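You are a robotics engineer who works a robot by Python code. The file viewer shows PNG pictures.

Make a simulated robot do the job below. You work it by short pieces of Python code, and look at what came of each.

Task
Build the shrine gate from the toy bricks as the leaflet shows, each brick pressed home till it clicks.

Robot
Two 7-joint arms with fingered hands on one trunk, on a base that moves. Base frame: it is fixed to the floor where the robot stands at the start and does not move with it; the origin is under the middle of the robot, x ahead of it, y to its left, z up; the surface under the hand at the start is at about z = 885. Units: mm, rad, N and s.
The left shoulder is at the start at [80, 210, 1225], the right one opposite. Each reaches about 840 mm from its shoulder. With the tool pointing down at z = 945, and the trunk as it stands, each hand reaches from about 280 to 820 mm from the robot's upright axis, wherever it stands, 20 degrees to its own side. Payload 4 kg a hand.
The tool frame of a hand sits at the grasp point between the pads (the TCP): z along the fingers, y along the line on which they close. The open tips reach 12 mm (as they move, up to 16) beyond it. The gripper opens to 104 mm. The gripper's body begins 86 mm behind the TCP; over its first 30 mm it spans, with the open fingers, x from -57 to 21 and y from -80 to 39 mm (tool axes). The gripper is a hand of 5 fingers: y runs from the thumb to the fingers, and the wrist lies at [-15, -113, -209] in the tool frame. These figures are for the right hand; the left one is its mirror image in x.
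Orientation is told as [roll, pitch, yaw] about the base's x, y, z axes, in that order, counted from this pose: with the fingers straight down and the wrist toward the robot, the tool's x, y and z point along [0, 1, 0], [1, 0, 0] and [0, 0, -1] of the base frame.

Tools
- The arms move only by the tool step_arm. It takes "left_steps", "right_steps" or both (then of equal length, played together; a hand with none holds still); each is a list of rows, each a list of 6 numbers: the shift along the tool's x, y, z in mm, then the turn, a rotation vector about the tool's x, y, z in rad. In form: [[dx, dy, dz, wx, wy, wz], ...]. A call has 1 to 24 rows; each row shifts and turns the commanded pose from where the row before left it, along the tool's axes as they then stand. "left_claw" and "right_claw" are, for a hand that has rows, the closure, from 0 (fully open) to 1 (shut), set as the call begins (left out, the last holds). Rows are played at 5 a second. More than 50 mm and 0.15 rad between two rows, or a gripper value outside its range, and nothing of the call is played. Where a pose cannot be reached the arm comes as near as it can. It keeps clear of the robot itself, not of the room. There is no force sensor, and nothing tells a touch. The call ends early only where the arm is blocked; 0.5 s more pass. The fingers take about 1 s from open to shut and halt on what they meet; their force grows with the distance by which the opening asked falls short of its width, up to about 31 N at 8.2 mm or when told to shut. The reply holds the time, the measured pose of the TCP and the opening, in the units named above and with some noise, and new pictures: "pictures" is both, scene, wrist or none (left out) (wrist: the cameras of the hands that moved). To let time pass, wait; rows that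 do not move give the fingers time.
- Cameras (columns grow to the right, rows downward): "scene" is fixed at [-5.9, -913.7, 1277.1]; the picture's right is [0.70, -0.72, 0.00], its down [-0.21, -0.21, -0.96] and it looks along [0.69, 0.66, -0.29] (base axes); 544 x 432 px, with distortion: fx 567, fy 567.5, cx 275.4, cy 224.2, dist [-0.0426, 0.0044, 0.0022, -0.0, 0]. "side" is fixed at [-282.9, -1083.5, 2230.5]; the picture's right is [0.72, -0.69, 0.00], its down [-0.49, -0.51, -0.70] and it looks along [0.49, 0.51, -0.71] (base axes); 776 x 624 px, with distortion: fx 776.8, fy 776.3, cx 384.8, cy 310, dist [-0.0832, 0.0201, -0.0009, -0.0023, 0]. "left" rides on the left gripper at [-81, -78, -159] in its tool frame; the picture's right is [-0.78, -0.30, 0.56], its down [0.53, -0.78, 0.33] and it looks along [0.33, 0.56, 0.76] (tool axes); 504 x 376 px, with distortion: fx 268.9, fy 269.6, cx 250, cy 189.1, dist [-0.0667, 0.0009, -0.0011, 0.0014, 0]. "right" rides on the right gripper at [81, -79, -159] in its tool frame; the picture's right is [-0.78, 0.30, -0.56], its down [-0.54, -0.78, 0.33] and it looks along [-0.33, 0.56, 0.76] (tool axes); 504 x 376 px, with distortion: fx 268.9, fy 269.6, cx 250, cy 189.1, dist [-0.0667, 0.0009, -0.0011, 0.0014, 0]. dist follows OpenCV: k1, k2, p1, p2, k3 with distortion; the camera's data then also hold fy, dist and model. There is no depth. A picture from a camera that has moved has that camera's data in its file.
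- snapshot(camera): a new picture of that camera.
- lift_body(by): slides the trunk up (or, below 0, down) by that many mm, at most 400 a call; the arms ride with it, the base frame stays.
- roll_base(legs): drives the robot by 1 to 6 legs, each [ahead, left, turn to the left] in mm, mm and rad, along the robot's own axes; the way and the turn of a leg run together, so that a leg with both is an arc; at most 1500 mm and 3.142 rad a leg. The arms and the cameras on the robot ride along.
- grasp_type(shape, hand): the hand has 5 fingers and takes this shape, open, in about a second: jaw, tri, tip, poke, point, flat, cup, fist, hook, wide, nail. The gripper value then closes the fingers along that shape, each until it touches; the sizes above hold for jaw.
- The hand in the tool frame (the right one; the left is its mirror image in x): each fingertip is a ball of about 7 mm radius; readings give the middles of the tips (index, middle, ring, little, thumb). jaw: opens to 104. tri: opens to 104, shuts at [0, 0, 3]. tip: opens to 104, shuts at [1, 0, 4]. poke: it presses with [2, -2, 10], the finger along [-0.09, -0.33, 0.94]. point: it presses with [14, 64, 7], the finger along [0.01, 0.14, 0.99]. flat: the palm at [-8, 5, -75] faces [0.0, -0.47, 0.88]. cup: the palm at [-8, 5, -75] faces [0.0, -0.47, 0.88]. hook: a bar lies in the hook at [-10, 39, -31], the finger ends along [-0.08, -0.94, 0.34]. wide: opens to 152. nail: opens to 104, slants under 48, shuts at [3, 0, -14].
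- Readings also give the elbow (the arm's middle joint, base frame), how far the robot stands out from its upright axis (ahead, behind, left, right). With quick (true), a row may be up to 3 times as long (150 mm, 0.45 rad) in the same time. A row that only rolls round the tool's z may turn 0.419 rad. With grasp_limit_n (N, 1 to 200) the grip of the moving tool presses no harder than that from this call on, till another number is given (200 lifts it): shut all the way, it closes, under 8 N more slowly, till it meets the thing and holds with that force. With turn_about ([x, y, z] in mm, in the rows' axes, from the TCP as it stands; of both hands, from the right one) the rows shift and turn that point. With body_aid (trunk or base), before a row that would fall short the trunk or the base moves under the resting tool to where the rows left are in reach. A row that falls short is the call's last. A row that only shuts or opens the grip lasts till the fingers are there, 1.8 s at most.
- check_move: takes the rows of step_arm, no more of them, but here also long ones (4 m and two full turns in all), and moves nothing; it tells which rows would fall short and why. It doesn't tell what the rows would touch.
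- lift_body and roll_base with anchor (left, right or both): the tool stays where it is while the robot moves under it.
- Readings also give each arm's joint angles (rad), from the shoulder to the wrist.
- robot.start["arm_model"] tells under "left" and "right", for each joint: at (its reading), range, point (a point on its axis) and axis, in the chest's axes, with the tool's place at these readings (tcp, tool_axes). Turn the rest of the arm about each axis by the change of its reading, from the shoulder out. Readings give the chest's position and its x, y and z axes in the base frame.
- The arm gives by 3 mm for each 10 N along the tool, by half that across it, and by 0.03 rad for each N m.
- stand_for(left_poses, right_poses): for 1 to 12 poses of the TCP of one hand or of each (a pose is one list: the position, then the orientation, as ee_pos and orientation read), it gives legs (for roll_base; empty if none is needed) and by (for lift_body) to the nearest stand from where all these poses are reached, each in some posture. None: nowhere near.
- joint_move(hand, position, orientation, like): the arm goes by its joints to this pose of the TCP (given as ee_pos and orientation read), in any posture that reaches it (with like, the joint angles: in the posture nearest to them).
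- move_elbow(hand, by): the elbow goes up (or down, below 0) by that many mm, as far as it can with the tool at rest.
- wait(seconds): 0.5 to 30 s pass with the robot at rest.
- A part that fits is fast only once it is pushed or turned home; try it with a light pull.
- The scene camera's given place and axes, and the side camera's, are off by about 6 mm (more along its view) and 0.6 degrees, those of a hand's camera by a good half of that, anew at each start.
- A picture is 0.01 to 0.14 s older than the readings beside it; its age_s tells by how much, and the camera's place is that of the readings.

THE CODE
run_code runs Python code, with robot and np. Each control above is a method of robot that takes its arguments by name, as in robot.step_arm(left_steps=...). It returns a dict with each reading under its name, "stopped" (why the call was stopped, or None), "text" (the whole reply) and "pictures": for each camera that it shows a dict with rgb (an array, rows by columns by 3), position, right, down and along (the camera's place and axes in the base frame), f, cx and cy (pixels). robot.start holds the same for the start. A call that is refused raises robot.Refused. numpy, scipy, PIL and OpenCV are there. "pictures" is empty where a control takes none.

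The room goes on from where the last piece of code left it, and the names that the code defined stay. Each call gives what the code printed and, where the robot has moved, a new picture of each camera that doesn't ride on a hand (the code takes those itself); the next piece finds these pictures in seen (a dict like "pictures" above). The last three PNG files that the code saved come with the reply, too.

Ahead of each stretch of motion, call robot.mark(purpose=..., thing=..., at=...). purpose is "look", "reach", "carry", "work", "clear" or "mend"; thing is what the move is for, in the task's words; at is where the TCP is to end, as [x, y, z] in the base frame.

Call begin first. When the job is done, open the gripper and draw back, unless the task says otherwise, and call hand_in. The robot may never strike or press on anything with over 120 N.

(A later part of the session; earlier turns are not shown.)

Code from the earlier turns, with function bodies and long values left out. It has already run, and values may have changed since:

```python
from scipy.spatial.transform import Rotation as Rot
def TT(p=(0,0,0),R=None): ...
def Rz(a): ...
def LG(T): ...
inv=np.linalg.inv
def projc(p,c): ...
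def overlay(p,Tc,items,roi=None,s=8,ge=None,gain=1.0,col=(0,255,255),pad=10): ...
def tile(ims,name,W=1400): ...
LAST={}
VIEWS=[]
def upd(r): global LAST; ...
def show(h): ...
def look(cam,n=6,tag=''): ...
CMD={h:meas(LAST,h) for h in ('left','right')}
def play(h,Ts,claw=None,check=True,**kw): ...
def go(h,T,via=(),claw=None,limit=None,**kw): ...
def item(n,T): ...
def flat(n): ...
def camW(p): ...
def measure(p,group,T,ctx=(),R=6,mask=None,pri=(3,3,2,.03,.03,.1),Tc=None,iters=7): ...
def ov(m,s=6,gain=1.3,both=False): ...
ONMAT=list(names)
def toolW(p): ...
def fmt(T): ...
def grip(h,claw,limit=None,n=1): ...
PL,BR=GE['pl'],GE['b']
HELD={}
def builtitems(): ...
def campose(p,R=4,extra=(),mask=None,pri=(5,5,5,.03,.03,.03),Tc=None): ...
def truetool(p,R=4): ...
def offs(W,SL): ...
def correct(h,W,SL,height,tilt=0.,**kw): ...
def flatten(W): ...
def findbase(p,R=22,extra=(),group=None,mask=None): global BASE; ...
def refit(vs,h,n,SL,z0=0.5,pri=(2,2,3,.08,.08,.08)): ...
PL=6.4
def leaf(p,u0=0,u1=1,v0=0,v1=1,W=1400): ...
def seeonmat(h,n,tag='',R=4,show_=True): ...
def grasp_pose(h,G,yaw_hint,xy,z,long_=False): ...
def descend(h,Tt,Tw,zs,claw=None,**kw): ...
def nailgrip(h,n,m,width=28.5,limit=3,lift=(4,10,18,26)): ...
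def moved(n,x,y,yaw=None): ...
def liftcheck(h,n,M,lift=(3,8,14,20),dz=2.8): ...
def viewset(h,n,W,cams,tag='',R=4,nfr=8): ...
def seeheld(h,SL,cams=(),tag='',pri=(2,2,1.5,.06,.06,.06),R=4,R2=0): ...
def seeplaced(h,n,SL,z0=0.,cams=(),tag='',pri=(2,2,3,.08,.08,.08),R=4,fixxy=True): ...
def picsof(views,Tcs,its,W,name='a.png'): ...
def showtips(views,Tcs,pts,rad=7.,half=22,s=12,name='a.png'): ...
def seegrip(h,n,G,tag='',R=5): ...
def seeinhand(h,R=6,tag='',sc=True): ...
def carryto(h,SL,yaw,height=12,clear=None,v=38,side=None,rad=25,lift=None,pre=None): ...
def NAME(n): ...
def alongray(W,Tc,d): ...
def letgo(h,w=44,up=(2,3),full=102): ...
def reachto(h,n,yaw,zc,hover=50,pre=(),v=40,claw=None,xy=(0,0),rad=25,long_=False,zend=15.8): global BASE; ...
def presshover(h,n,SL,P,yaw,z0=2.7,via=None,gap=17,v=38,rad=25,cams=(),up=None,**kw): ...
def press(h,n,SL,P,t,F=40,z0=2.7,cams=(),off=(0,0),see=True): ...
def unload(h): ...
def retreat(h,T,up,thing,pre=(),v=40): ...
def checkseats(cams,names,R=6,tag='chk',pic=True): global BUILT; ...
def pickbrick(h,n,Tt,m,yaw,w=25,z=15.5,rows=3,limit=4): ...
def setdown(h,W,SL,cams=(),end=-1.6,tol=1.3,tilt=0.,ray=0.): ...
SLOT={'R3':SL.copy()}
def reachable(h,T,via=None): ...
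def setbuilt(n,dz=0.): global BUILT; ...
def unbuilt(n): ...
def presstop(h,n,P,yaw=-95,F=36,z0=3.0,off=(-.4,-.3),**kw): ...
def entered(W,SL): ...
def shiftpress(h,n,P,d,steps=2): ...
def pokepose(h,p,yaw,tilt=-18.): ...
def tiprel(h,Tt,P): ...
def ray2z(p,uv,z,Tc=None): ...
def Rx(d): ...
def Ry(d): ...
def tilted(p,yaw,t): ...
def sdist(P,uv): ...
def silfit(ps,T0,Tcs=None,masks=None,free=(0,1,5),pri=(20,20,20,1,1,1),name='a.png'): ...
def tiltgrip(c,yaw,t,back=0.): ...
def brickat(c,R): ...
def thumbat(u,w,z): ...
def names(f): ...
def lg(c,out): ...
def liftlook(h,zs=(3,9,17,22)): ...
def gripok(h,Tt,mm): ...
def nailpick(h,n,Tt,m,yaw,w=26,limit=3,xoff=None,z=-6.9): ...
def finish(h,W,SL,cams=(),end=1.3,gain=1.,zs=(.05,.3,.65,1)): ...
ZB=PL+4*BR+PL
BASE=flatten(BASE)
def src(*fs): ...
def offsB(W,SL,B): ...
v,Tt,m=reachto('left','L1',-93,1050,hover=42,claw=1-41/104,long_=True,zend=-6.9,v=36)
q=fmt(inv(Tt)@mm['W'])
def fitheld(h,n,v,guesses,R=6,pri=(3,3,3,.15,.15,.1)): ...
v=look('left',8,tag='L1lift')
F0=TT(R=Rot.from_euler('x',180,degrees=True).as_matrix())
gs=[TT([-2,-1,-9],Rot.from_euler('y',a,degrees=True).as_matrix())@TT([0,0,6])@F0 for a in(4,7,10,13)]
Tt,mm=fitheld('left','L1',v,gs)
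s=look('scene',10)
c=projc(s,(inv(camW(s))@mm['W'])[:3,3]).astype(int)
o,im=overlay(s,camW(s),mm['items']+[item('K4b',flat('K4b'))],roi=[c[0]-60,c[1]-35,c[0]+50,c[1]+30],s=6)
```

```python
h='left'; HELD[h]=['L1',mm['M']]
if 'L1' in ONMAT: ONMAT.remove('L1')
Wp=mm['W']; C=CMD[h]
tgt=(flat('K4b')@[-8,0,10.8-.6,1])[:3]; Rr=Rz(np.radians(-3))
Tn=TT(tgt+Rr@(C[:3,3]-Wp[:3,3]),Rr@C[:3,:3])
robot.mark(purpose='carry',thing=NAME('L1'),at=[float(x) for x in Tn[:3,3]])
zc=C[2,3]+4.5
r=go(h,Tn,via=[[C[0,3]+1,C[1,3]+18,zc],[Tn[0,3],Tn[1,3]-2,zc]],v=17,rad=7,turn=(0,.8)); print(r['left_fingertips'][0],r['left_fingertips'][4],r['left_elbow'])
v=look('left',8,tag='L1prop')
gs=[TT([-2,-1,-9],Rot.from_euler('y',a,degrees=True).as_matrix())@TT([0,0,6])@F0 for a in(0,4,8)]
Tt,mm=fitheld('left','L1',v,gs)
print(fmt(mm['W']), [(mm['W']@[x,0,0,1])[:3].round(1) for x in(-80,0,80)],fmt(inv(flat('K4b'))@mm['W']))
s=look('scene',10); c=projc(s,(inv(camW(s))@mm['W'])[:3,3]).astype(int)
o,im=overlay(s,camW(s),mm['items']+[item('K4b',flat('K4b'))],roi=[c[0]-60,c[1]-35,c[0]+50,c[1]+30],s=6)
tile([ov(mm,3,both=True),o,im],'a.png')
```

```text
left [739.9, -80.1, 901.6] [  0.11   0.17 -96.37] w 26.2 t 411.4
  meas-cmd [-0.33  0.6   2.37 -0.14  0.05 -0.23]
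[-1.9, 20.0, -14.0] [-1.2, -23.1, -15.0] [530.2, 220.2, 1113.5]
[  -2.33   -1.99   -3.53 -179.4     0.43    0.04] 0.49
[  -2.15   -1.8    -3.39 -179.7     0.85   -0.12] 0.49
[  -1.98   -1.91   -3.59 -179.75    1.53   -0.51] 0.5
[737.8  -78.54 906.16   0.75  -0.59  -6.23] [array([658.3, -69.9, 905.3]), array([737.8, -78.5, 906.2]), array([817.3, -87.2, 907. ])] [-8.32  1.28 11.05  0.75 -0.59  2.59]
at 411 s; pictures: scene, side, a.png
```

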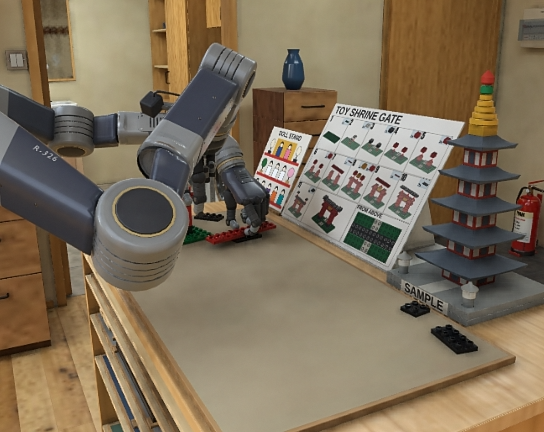

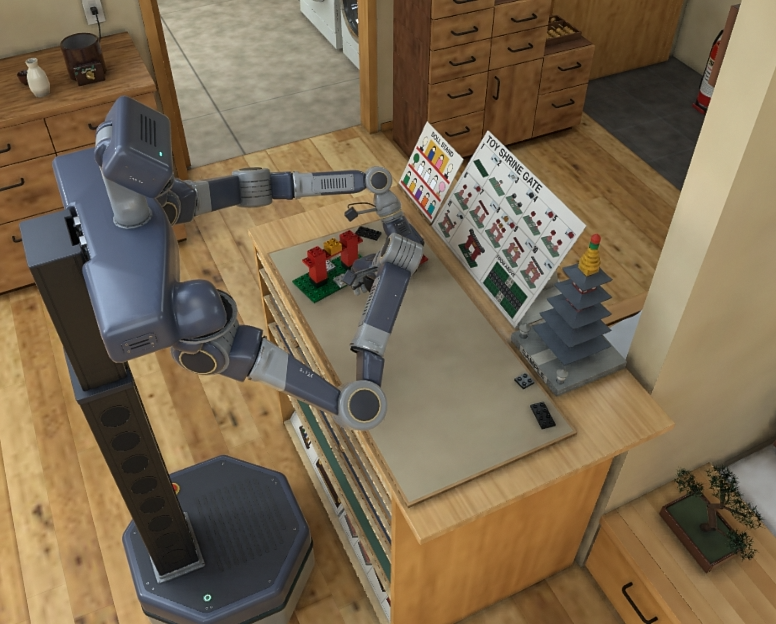

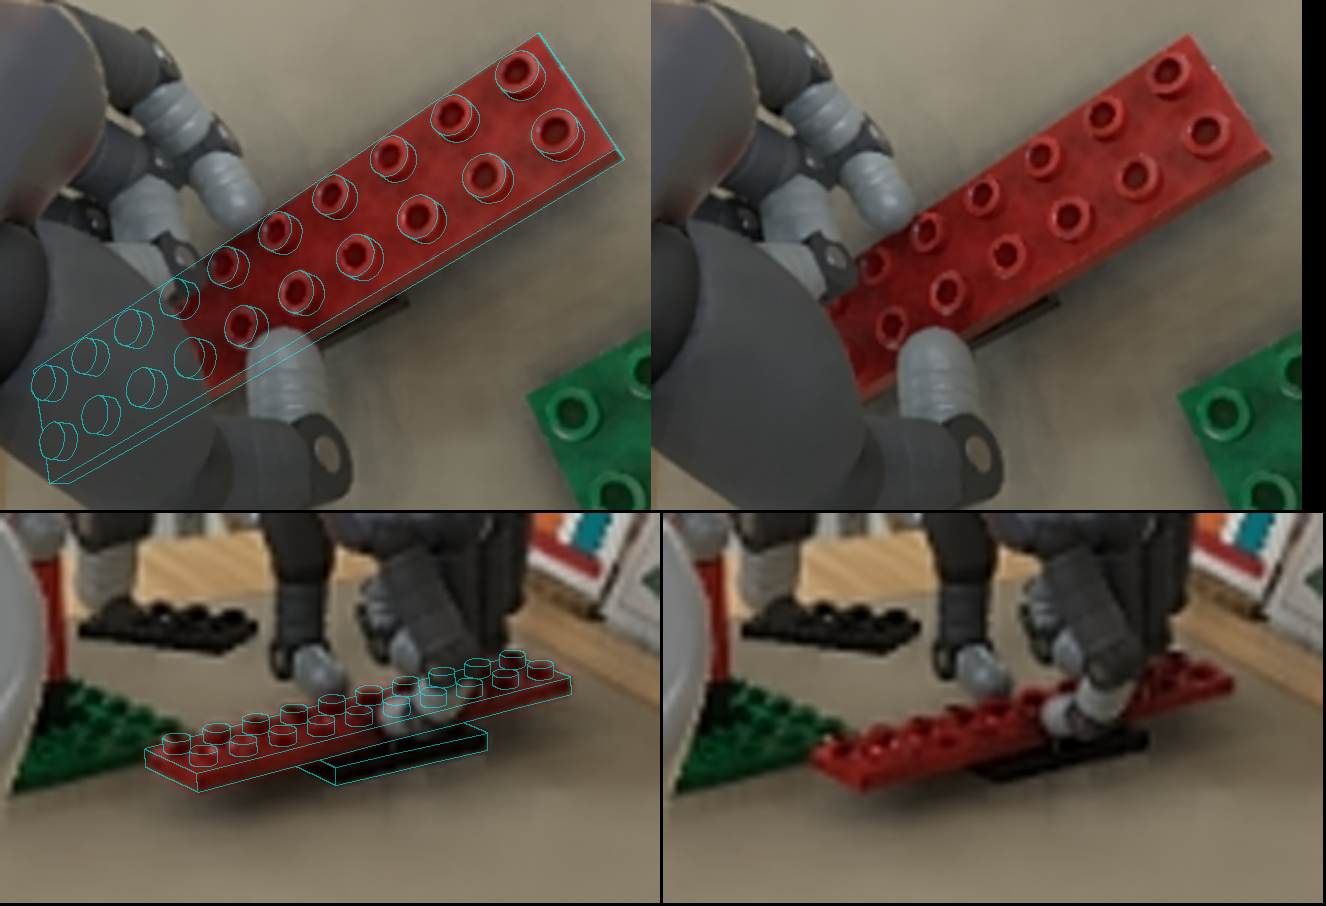

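```python
Wp=mm['W']; q=(inv(Tt)@Wp)[:3,3]; C=CMD[h]
d=C[:3,:3]@(q-[-1.3,-1.3,-10.3]); print(d)
robot.mark(purpose='reach',thing=NAME('L1'),at=[float(x) for x in C[:3,3]+d])
r=play(h,[TT(C[:3,3]+d*a,C[:3,:3]) for a in(0,.15,.5,.85,1)],claw=1-39/104); show(h)
v=look('left',8,tag='L1prop2'); Tt=toolW(v)
mm=measure(v,[item('L1',np.eye(4))],Wp,R=4,pri=(2,2,1,.03,.03,.06),iters=12); q=fmt(inv(Tt)@mm['W']); print(q,mm['rms'],fmt(inv(Wp)@mm['W']))
if abs(q[0]+1.3)<1.3 and abs(q[2]+10.3)<1.1 and abs(q[1]+1.3)<2:
    r=grip(h,1-24/104,5,n=4)
    v=look('left',8,tag='L1regrip'); Tt=toolW(v)
    mm=measure(v,[item('L1',np.eye(4))],mm['W'],R=4,pri=(2,2,1,.03,.03,.06),iters=12); print(fmt(inv(Tt)@mm['W']),mm['rms'])
    robot.mark(purpose='carry',thing=NAME('L1'),at=[612.,28.,1000.])
    v,Tt,mm=liftcheck('left','L1',mm['M'],lift=(2,6,12,18,22),dz=0)
```

```text
[-0.92365787  0.83547458 -6.77283049]
left [739.4, -79.0, 894.6] [  0.11   0.17 -96.37] w 40.2 t 413.7
[ -0.84  -0.22 -10.53 179.25  -0.22   0.04] 0.5034917735849931 [-1.41 -0.76 -0.82 -1.29  0.62 -0.02]
left [739.4, -79.0, 894.9] [  0.11   0.17 -96.37] w 26.8 t 415.4
  tips [[-1.9, 20.4, -13.7], [8.0, -4.0, -55.1]] [-3.2, -21.8, -15.0] err [ 0.09  0.86  2.44 -0.14  0.05 -0.23]
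[ -1.24  -1.06 -10.59 179.79  -0.22  -0.78] 0.49099009875586797
left [738.2, -80.2, 916.6] [  0.11   0.17 -96.37] w 26.6 t 417.4
[-1.9, 20.4, -13.7] [-2.4, -22.1, -15.3]
held [ -0.92  -0.96 -10.33 179.99  -0.28  -0.19] 0.48 [0.03 0.05 0.08]
at 417 s; pictures: scene, side, a.png
```

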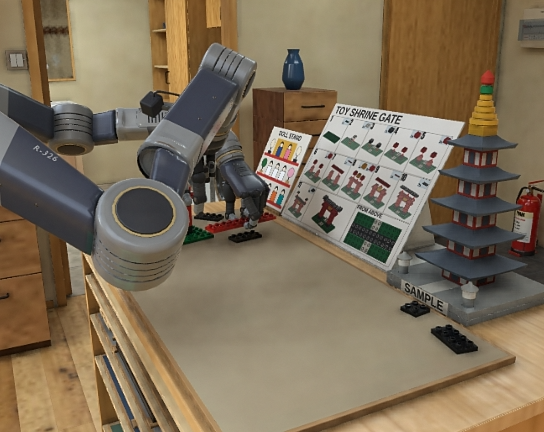

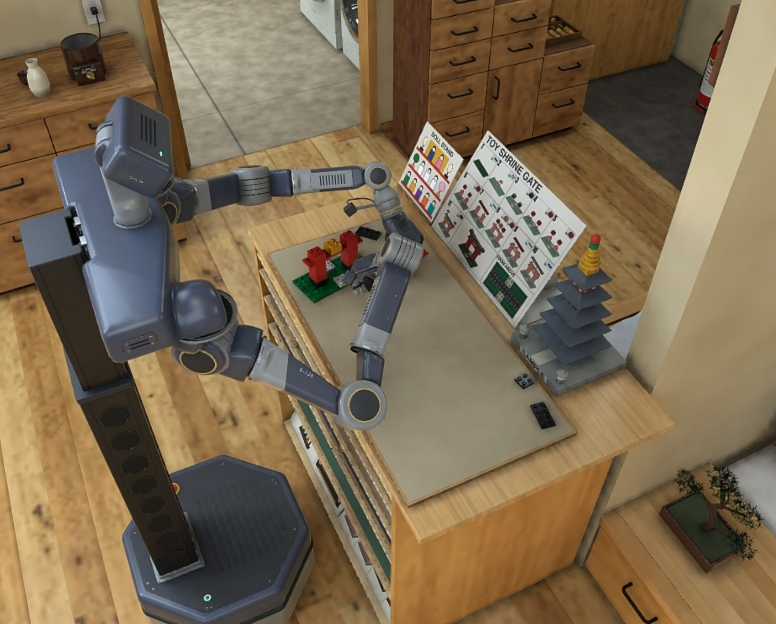

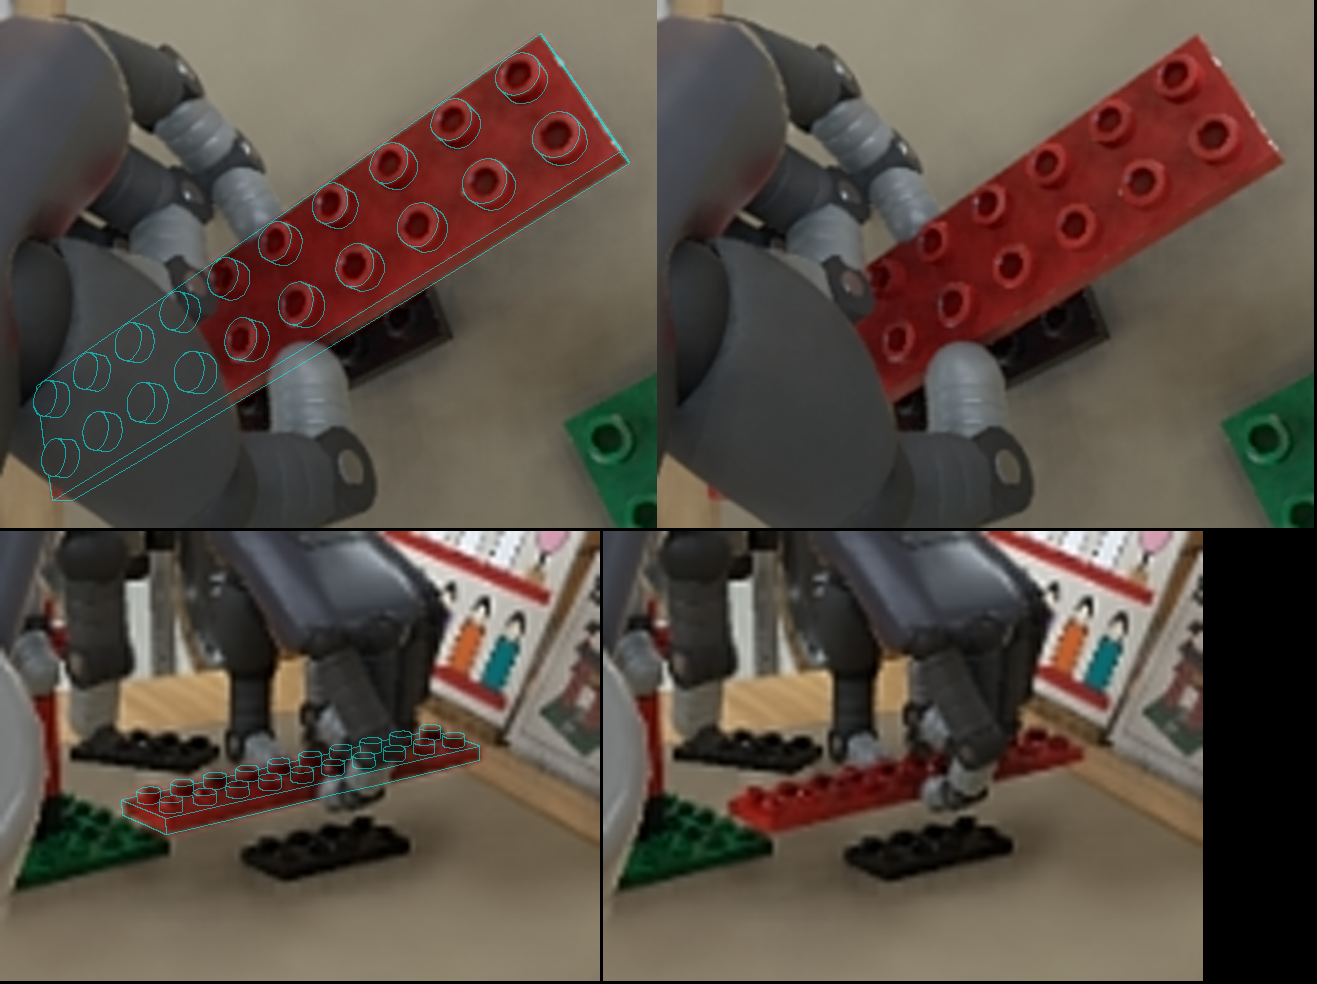

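```python
ZL=ZB+BR
SL=carryto('left',TT([0,0,ZL]),-96,height=11,clear=1014,lift=975,pre=[[712,-72,1016]],v=30,rad=25)
W,Tt,views,Tcs=seeheld('left',SL,cams=('right',),tag='L1h',R2=5)
```

```text
left [613.6, 27.5, 1002.7] [ -0.17   0.17 -95.91] w 26.6 t 420.0
  meas-cmd [-1.15  0.35 -0.38  0.19  0.15 -0.02]
[[-1.9, 20.4, -13.7], [9.4, -2.9, -57.5]] [-2.4, -22.1, -15.3] [469.6, 363.1, 1107.9]
predicted [-0.02  0.2  10.77  0.31  0.48  0.18] basefit [0.37, 0.41]
seen [-0.1   0.61 11.42  0.71  0.55  0.09] [0.02 0.04 0.05] [0.37, 0.49] in tool [  -1.     -1.37  -10.98 -179.61   -0.36   -0.1 ]
true-cmd [-1.72  0.26  1.26]
at 420 s; pictures: scene, side, a.png
```

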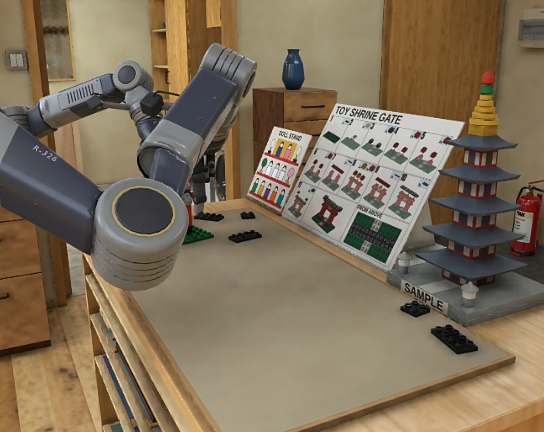

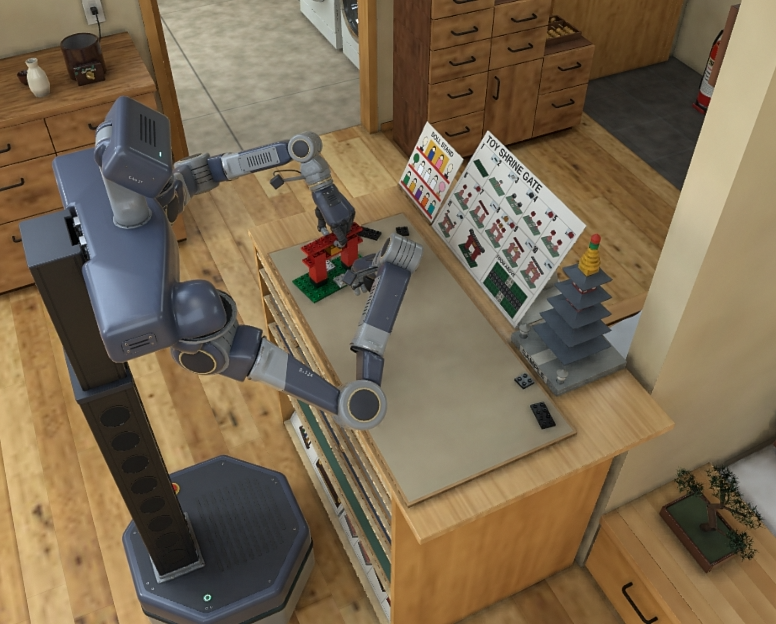

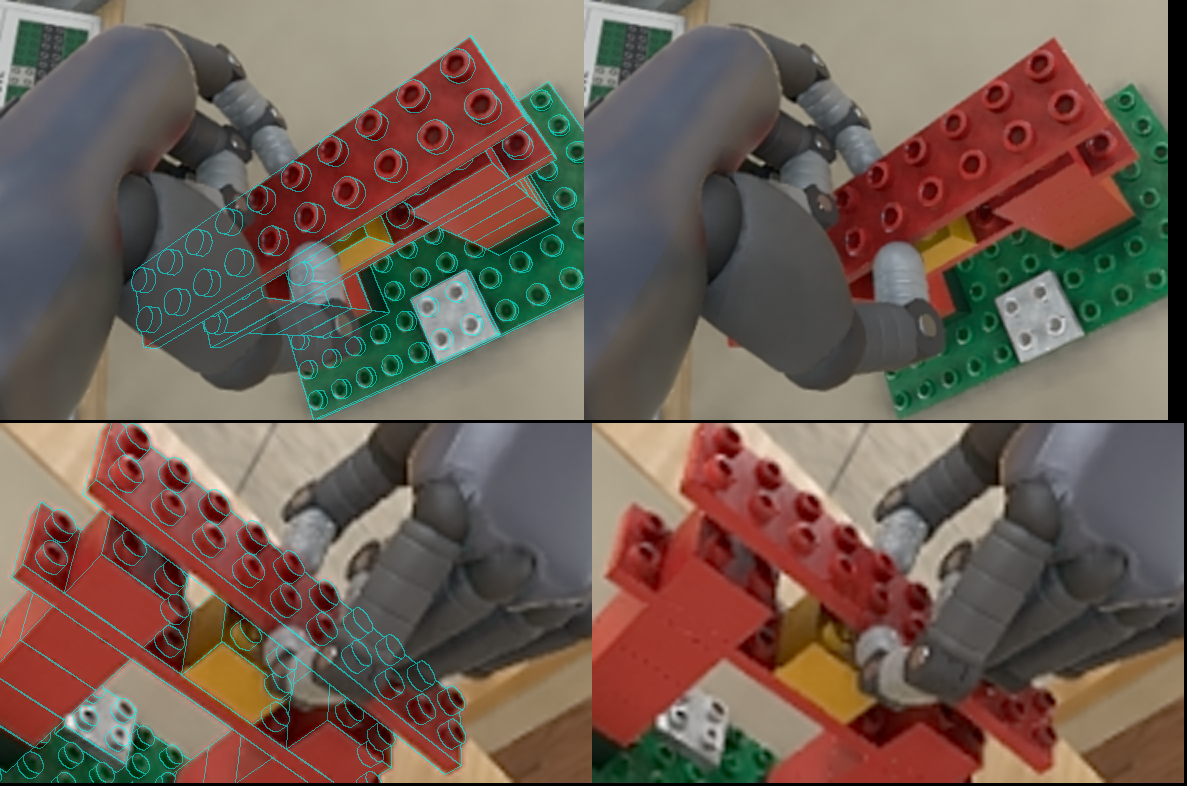

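```python
W,Tt,views,Tcs=setdown('left',W,SL,cams=('right',),end=1.2,tilt=0.)
SLOT['L1']=SL.copy(); ok=entered(W,SL)
```

```text
left [614.8, 26.5, 999.1] [ -0.06  -0.23 -95.86] w 26.6 t 420.9
predicted [0.32 0.46 6.36 0.11 0.61 0.12] basefit [0.35, 0.39]
seen [ 0.46  0.04  5.78 -0.1   0.68  0.05] [0.02 0.04 0.04] [0.35, 0.47] in tool [  -0.86   -0.96  -10.4  -179.82   -0.42   -0.03]
true-cmd [-1.38  0.58  2.03]
left [614.6, 27.3, 996.0] [  0.17  -0.34 -95.86] w 26.5 t 421.9
[[-1.9, 20.4, -13.7], [9.4, -2.9, -57.5]] [-2.4, -22.1, -15.3] [ 0.13  0.77  3.32 -0.36 -0.14  0.12]
seen [-0.09 -0.38  3.34  0.3  -0.07  0.07] [0.02 0.04 0.04] [0.39, 0.44] basefit [0.38, 0.4]
   left [ 3.58  0.69 -0.05] 0.04 [0.4]
   right [ 3.29  0.2  -0.09] 0.08 [0.43]
true-cmd [-1.52  0.08  3.33]
in tool [  -0.95   -1.11  -11.24 -179.58    0.04   -0.09]
entered
at 422 s; pictures: scene, side, a.png
```

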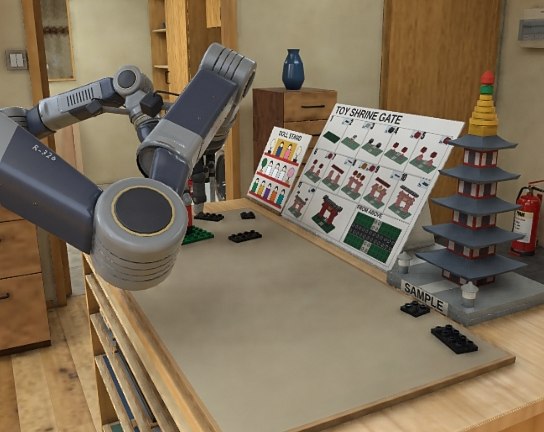

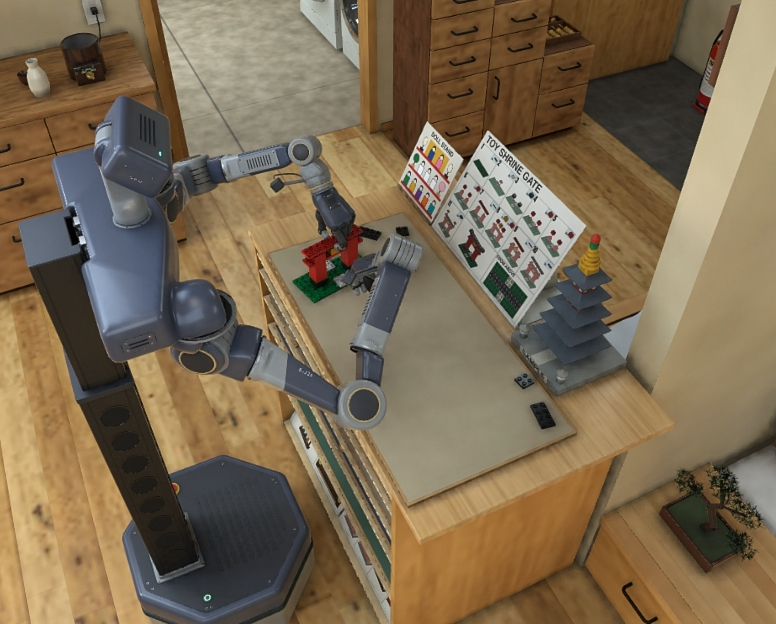

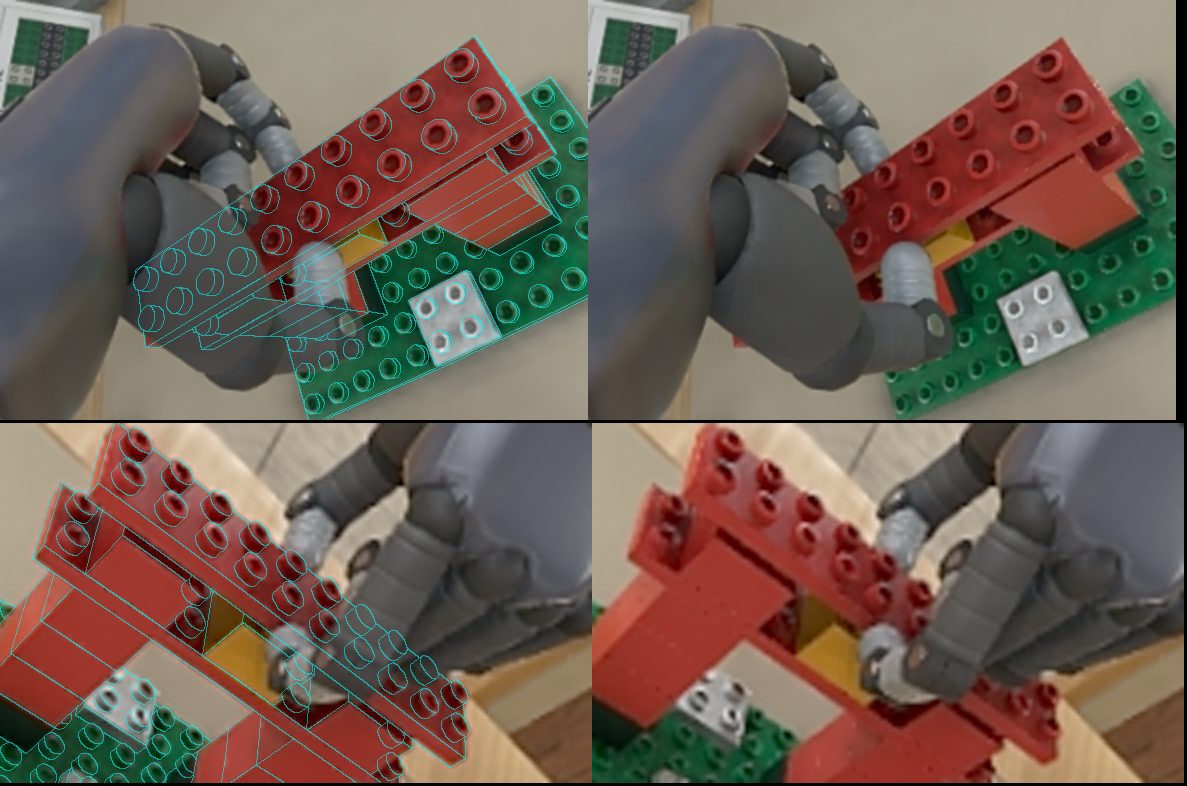

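```python
letgo('left',w=46,up=(1.5,2,2),full=104); setbuilt('L1',3.3)
C=CMD['left']
T=pokepose('left',(BASE@[-34,0,ZL+PL+42,1])[:3],-95,tilt=-10)
r=go('left',T,via=[[C[0,3],C[1,3],1035]],v=24,rad=15,turn=(.35,1))
robot.mark(purpose='reach',thing=NAME('L1'),at=[float(x) for x in (BASE@[-48,0,ZL+PL+6,1])[:3]])
upd(robot.grasp_type(shape='poke',hand='left')); show('left'); print(LAST['left_fingertips'])
findbase(look('right'),R=8)
unbuilt('L1')
P=[-48,0,ZL+PL]
W,Tt,t,views,Tcs=presshover('left','L1',SLOT['L1'],P,-95,z0=3.3,via=[],v=16,cams=('right',),claw=1.,limit=4)
```

```text
left [614.2, 27.3, 996.2] [ -0.06  -0.29 -95.86] w 44.8 t 422.9
left [580.8, 31.9, 1056.6] [ -0.23 -10.03 -94.94] w 45.9 t 424.6
  meas-cmd [ 0.43 -0.32  1.39 -0.01  0.23  0.02]
left [580.7, 32.0, 1056.7] [  0.06 -10.37 -95.05] w 0.0 t 426.2
[[-0.7, 5.9, 5.2], [9.3, -2.4, -42.0], [24.8, -6.7, -49.7], [38.8, -8.8, -55.2], [-9.6, -0.2, -38.7]]
BASE [612.01  27.5  896.28  -0.29   0.05  -5.6 ] 0.39
left [568.3, 33.4, 1033.9] [  0.   -18.16 -94.94] w 0.0 t 427.1
  meas-cmd [ 0.37  0.17  2.03 -0.16  0.01  0.06]
[-2.0, 1.2, 2.3] [402.8, 381.8, 1051.6]
seen [ 0.13 -0.41  3.4   0.37 -0.02  0.03] [0.04 0.05 0.04] [0.43, 0.38] basefit [0.41, 0.4]
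   left [3.66 1.07 0.16] 0.06 [0.44]
   right [ 3.22  0.35 -0.07] 0.05 [0.38]
true-cmd [-1.27 -0.36  2.14]
tip rel [ 0.47 -0.33 20.95]
at 427 s; pictures: scene, side, a.png
```

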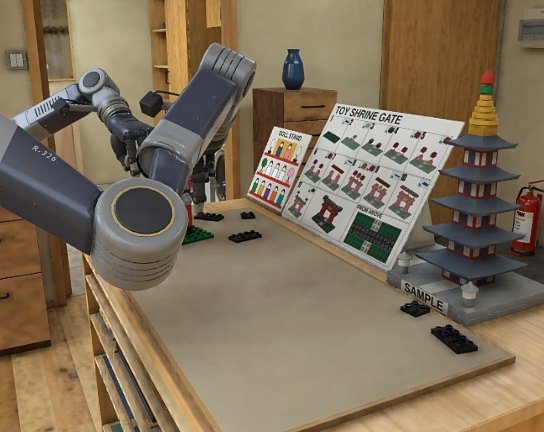

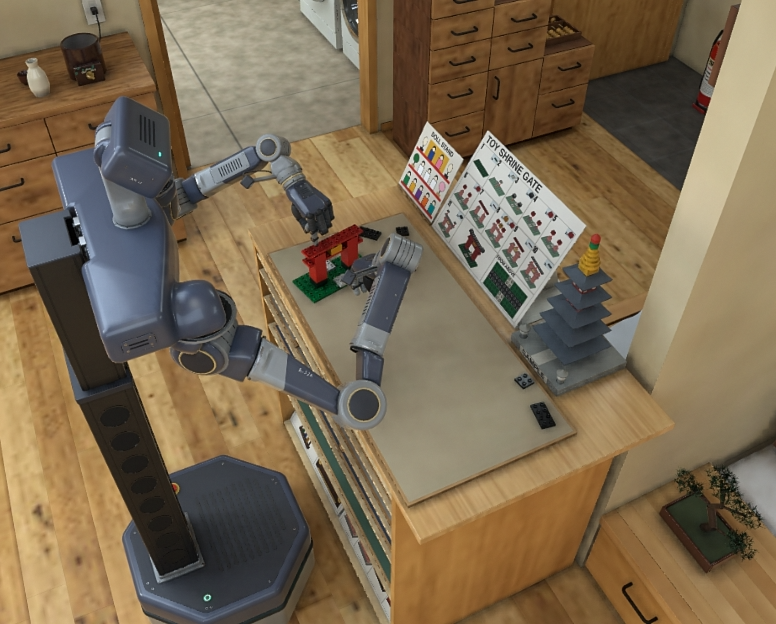

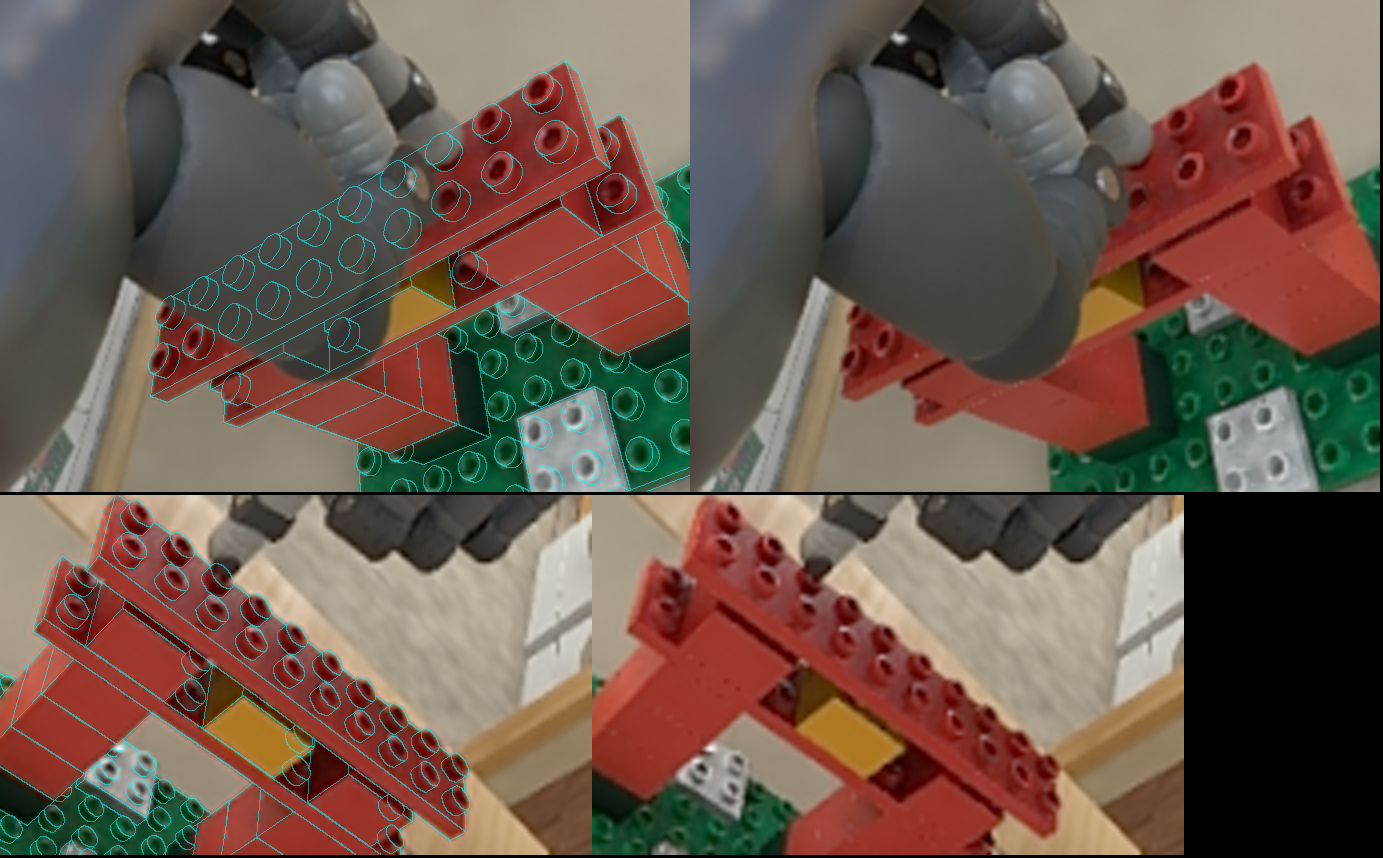

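```python
W,Tt,t,views,Tcs=press('left','L1',SLOT['L1'],P,t,F=40,z0=3.3,off=(0,.8),cams=('right',))
```

```text
left [567.7, 35.2, 1019.4] [  0.17 -19.14 -94.88] w 0.0 t 429.2
  meas-cmd [ 0.27  2.56 17.   -1.15 -0.06  0.17]
seen [ 0.29  0.75  2.43  0.41 -2.86  0.94] [0.07 0.08 0.05] [0.68, 0.46] basefit [0.41, 0.43]
   left [ 2.45 -0.06  0.  ] 0.35 [0.93]
   right [ 2.94  0.13 -3.49] 0.05 [0.41]
true-cmd [-1.21  0.57 16.58]
tip rel [ 0.   -0.09  5.93]
at 429 s; pictures: scene, side, a.png
```

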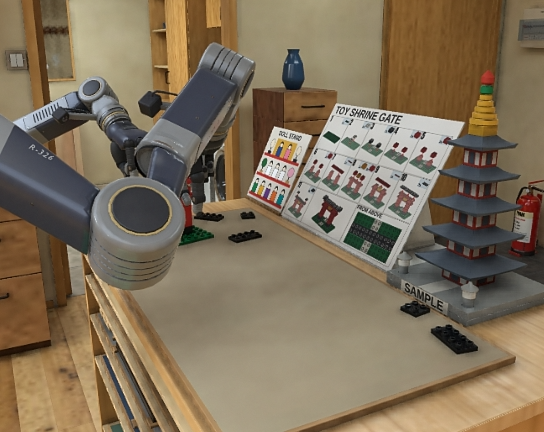

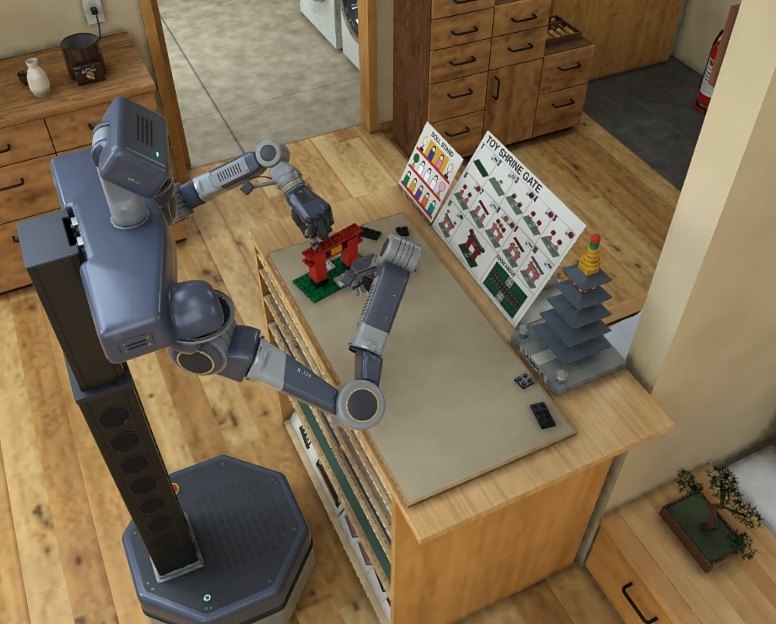

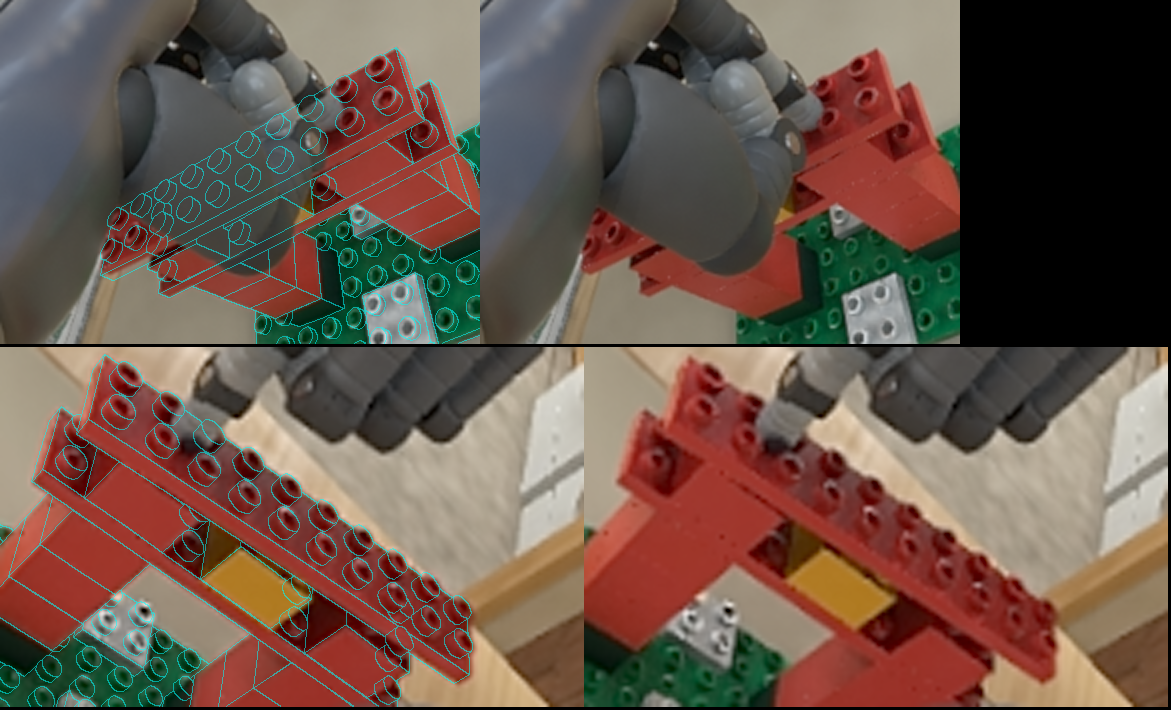

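```python
play('left',unload('left'),check=False)
P=[32,0,ZL+PL]
W,Tt,t,views,Tcs=presshover('left','L1',SLOT['L1'],P,-95,z0=4.9,gap=15,up=1038,v=28,rad=15,cams=('right',))
```

```text
left [647.4, 27.2, 1031.7] [  0.   -18.05 -95.11] w 0.0 t 432.7
  meas-cmd [-0.15  1.78  0.23 -0.05  0.   -0.11]
[-1.9, 1.5, 3.4] [451.3, 363.5, 1077.9]
seen [ 0.07 -0.13  3.09  0.14 -3.17  0.16] [0.02 0.04 0.03] [0.41, 0.41] basefit [0.39, 0.42]
   left [ 3.16  0.31 -3.05] 0.03 [0.41]
   right [ 3.07  0.07 -3.18] 0.05 [0.41]
true-cmd [-1.76  0.31  1.17]
tip rel [-0.1   0.3  19.58]
at 433 s; pictures: scene, side, a.png
```

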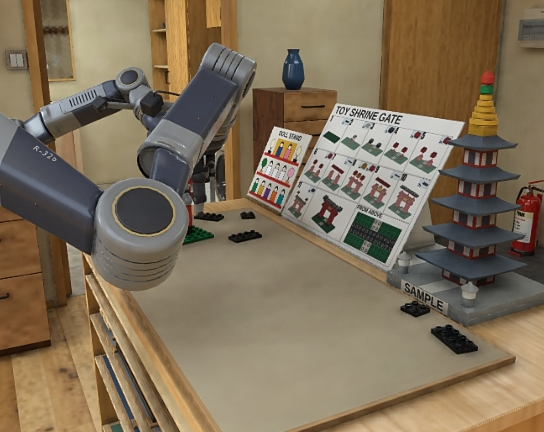

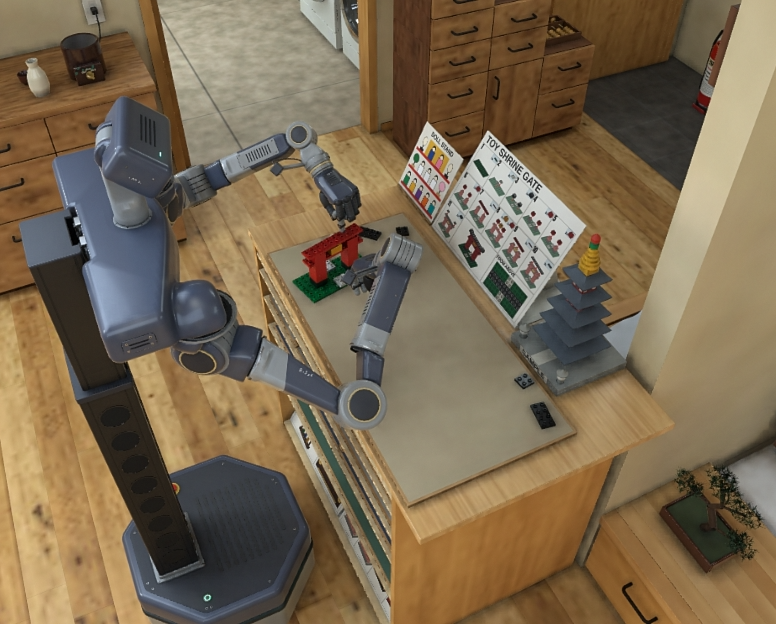

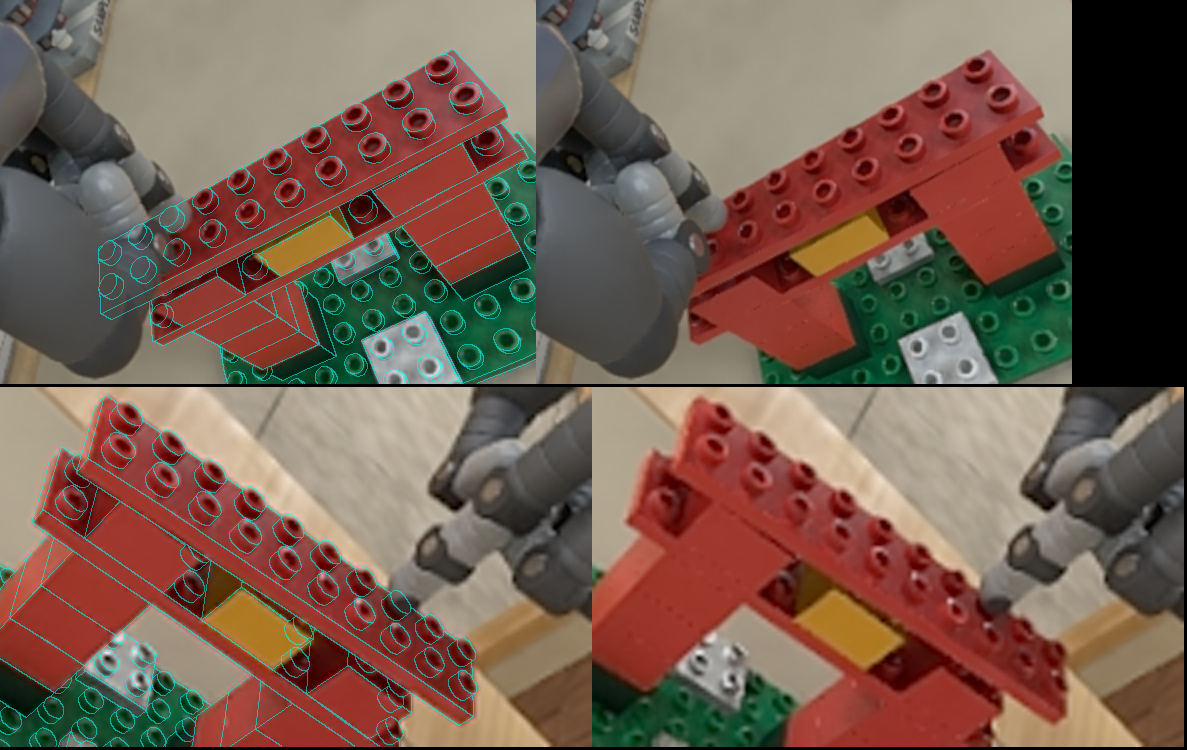

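```python
W,Tt,t,views,Tcs=press('left','L1',SLOT['L1'],P,t,F=45,z0=4.9,off=(0,.5),cams=('right',))
```

```text
left [648.0, 25.5, 1019.7] [  0.11 -19.25 -94.88] w 0.0 t 435.2
  meas-cmd [ 0.51  1.87 18.22 -1.26 -0.    0.15]
seen [ 0.06 -0.38  0.72  4.31 -0.14  0.2 ] [0.02 0.04 0.03] [0.39, 0.4] basefit [0.39, 0.41]
   left [1.04 4.49 0.01] 0.03 [0.4]
   right [ 0.53  4.22 -0.17] 0.05 [0.4]
true-cmd [-1.57  0.3  18.62]
tip rel [ 0.24 -1.55  7.05]
at 435 s; pictures: scene, side, a.png
```

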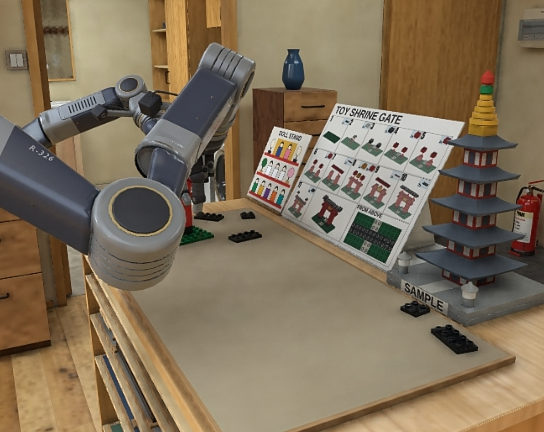

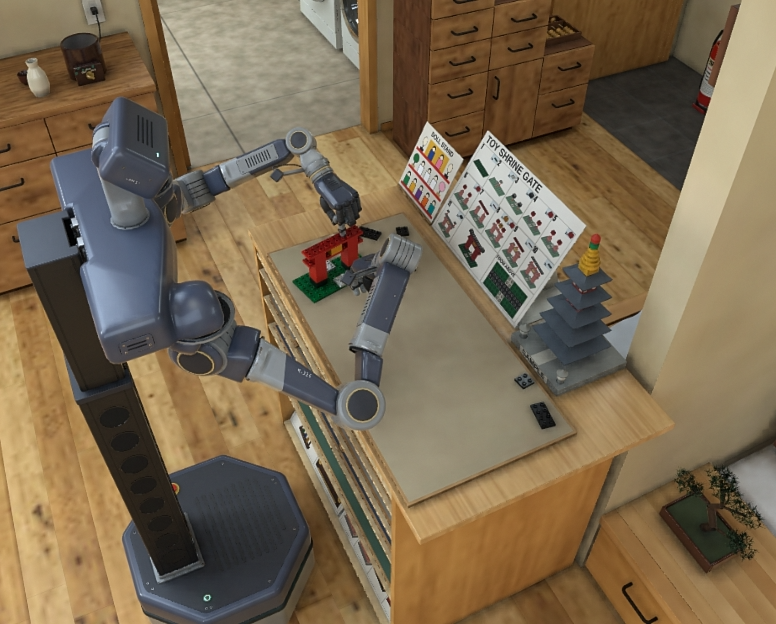

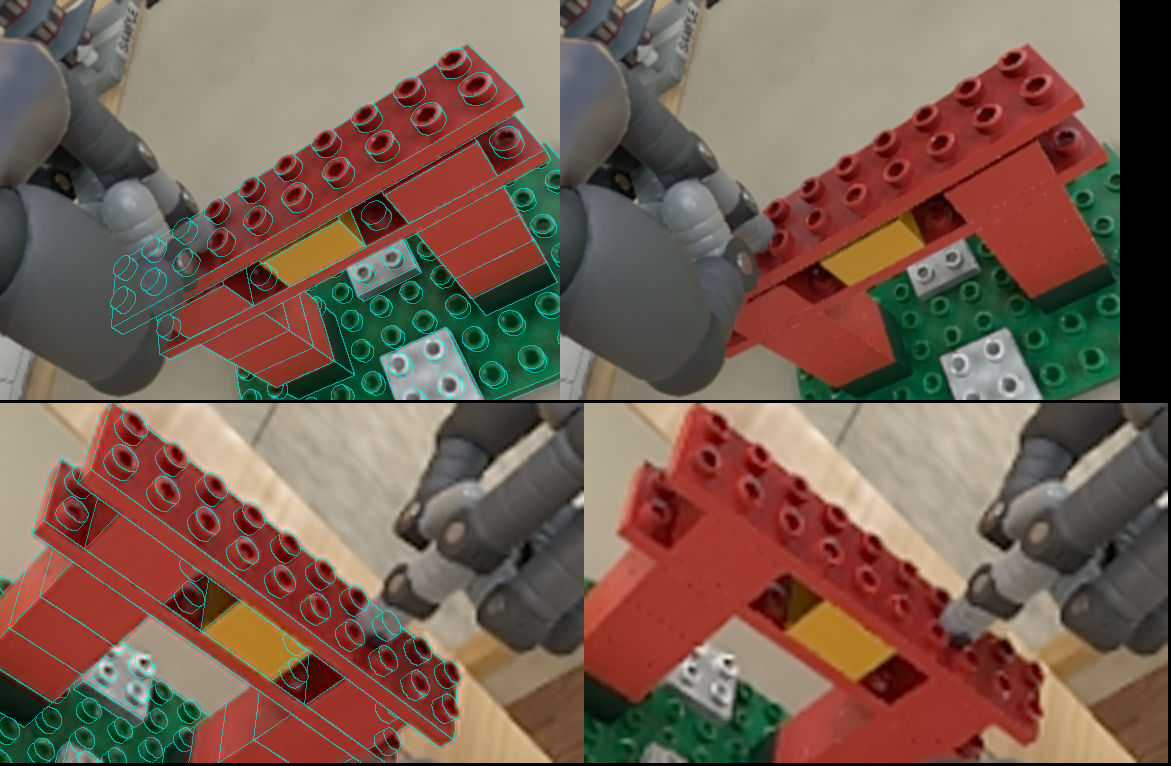

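```python
play('left',unload('left'),check=False)
P=[8,7.6,ZL+PL+4.4]
W,Tt,t,views,Tcs=presshover('left','L1',SLOT['L1'],P,-95,z0=1.5,gap=15,via=[[640,30,1033]],v=14,rad=8,cams=('right',))
```

```text
left [624.2, 37.1, 1033.0] [ -0.17 -18.28 -95.  ] w 0.0 t 438.2
  meas-cmd [-0.21  1.77  0.53 -0.26  0.19 -0.05]
[-2.9, -0.2, 2.0] [437.0, 372.3, 1068.7]
seen [ 0.04  0.01  0.68  4.34 -0.13  0.11] [0.03 0.04 0.03] [0.37, 0.37] basefit [0.37, 0.4]
   left [ 0.66  4.29 -0.04] 0.05 [0.37]
   right [ 0.72  4.19 -0.17] 0.04 [0.37]
true-cmd [-1.04  0.42  1.53]
tip rel [ 0.61  0.46 16.54]
at 438 s; pictures: scene, side, a.png
```

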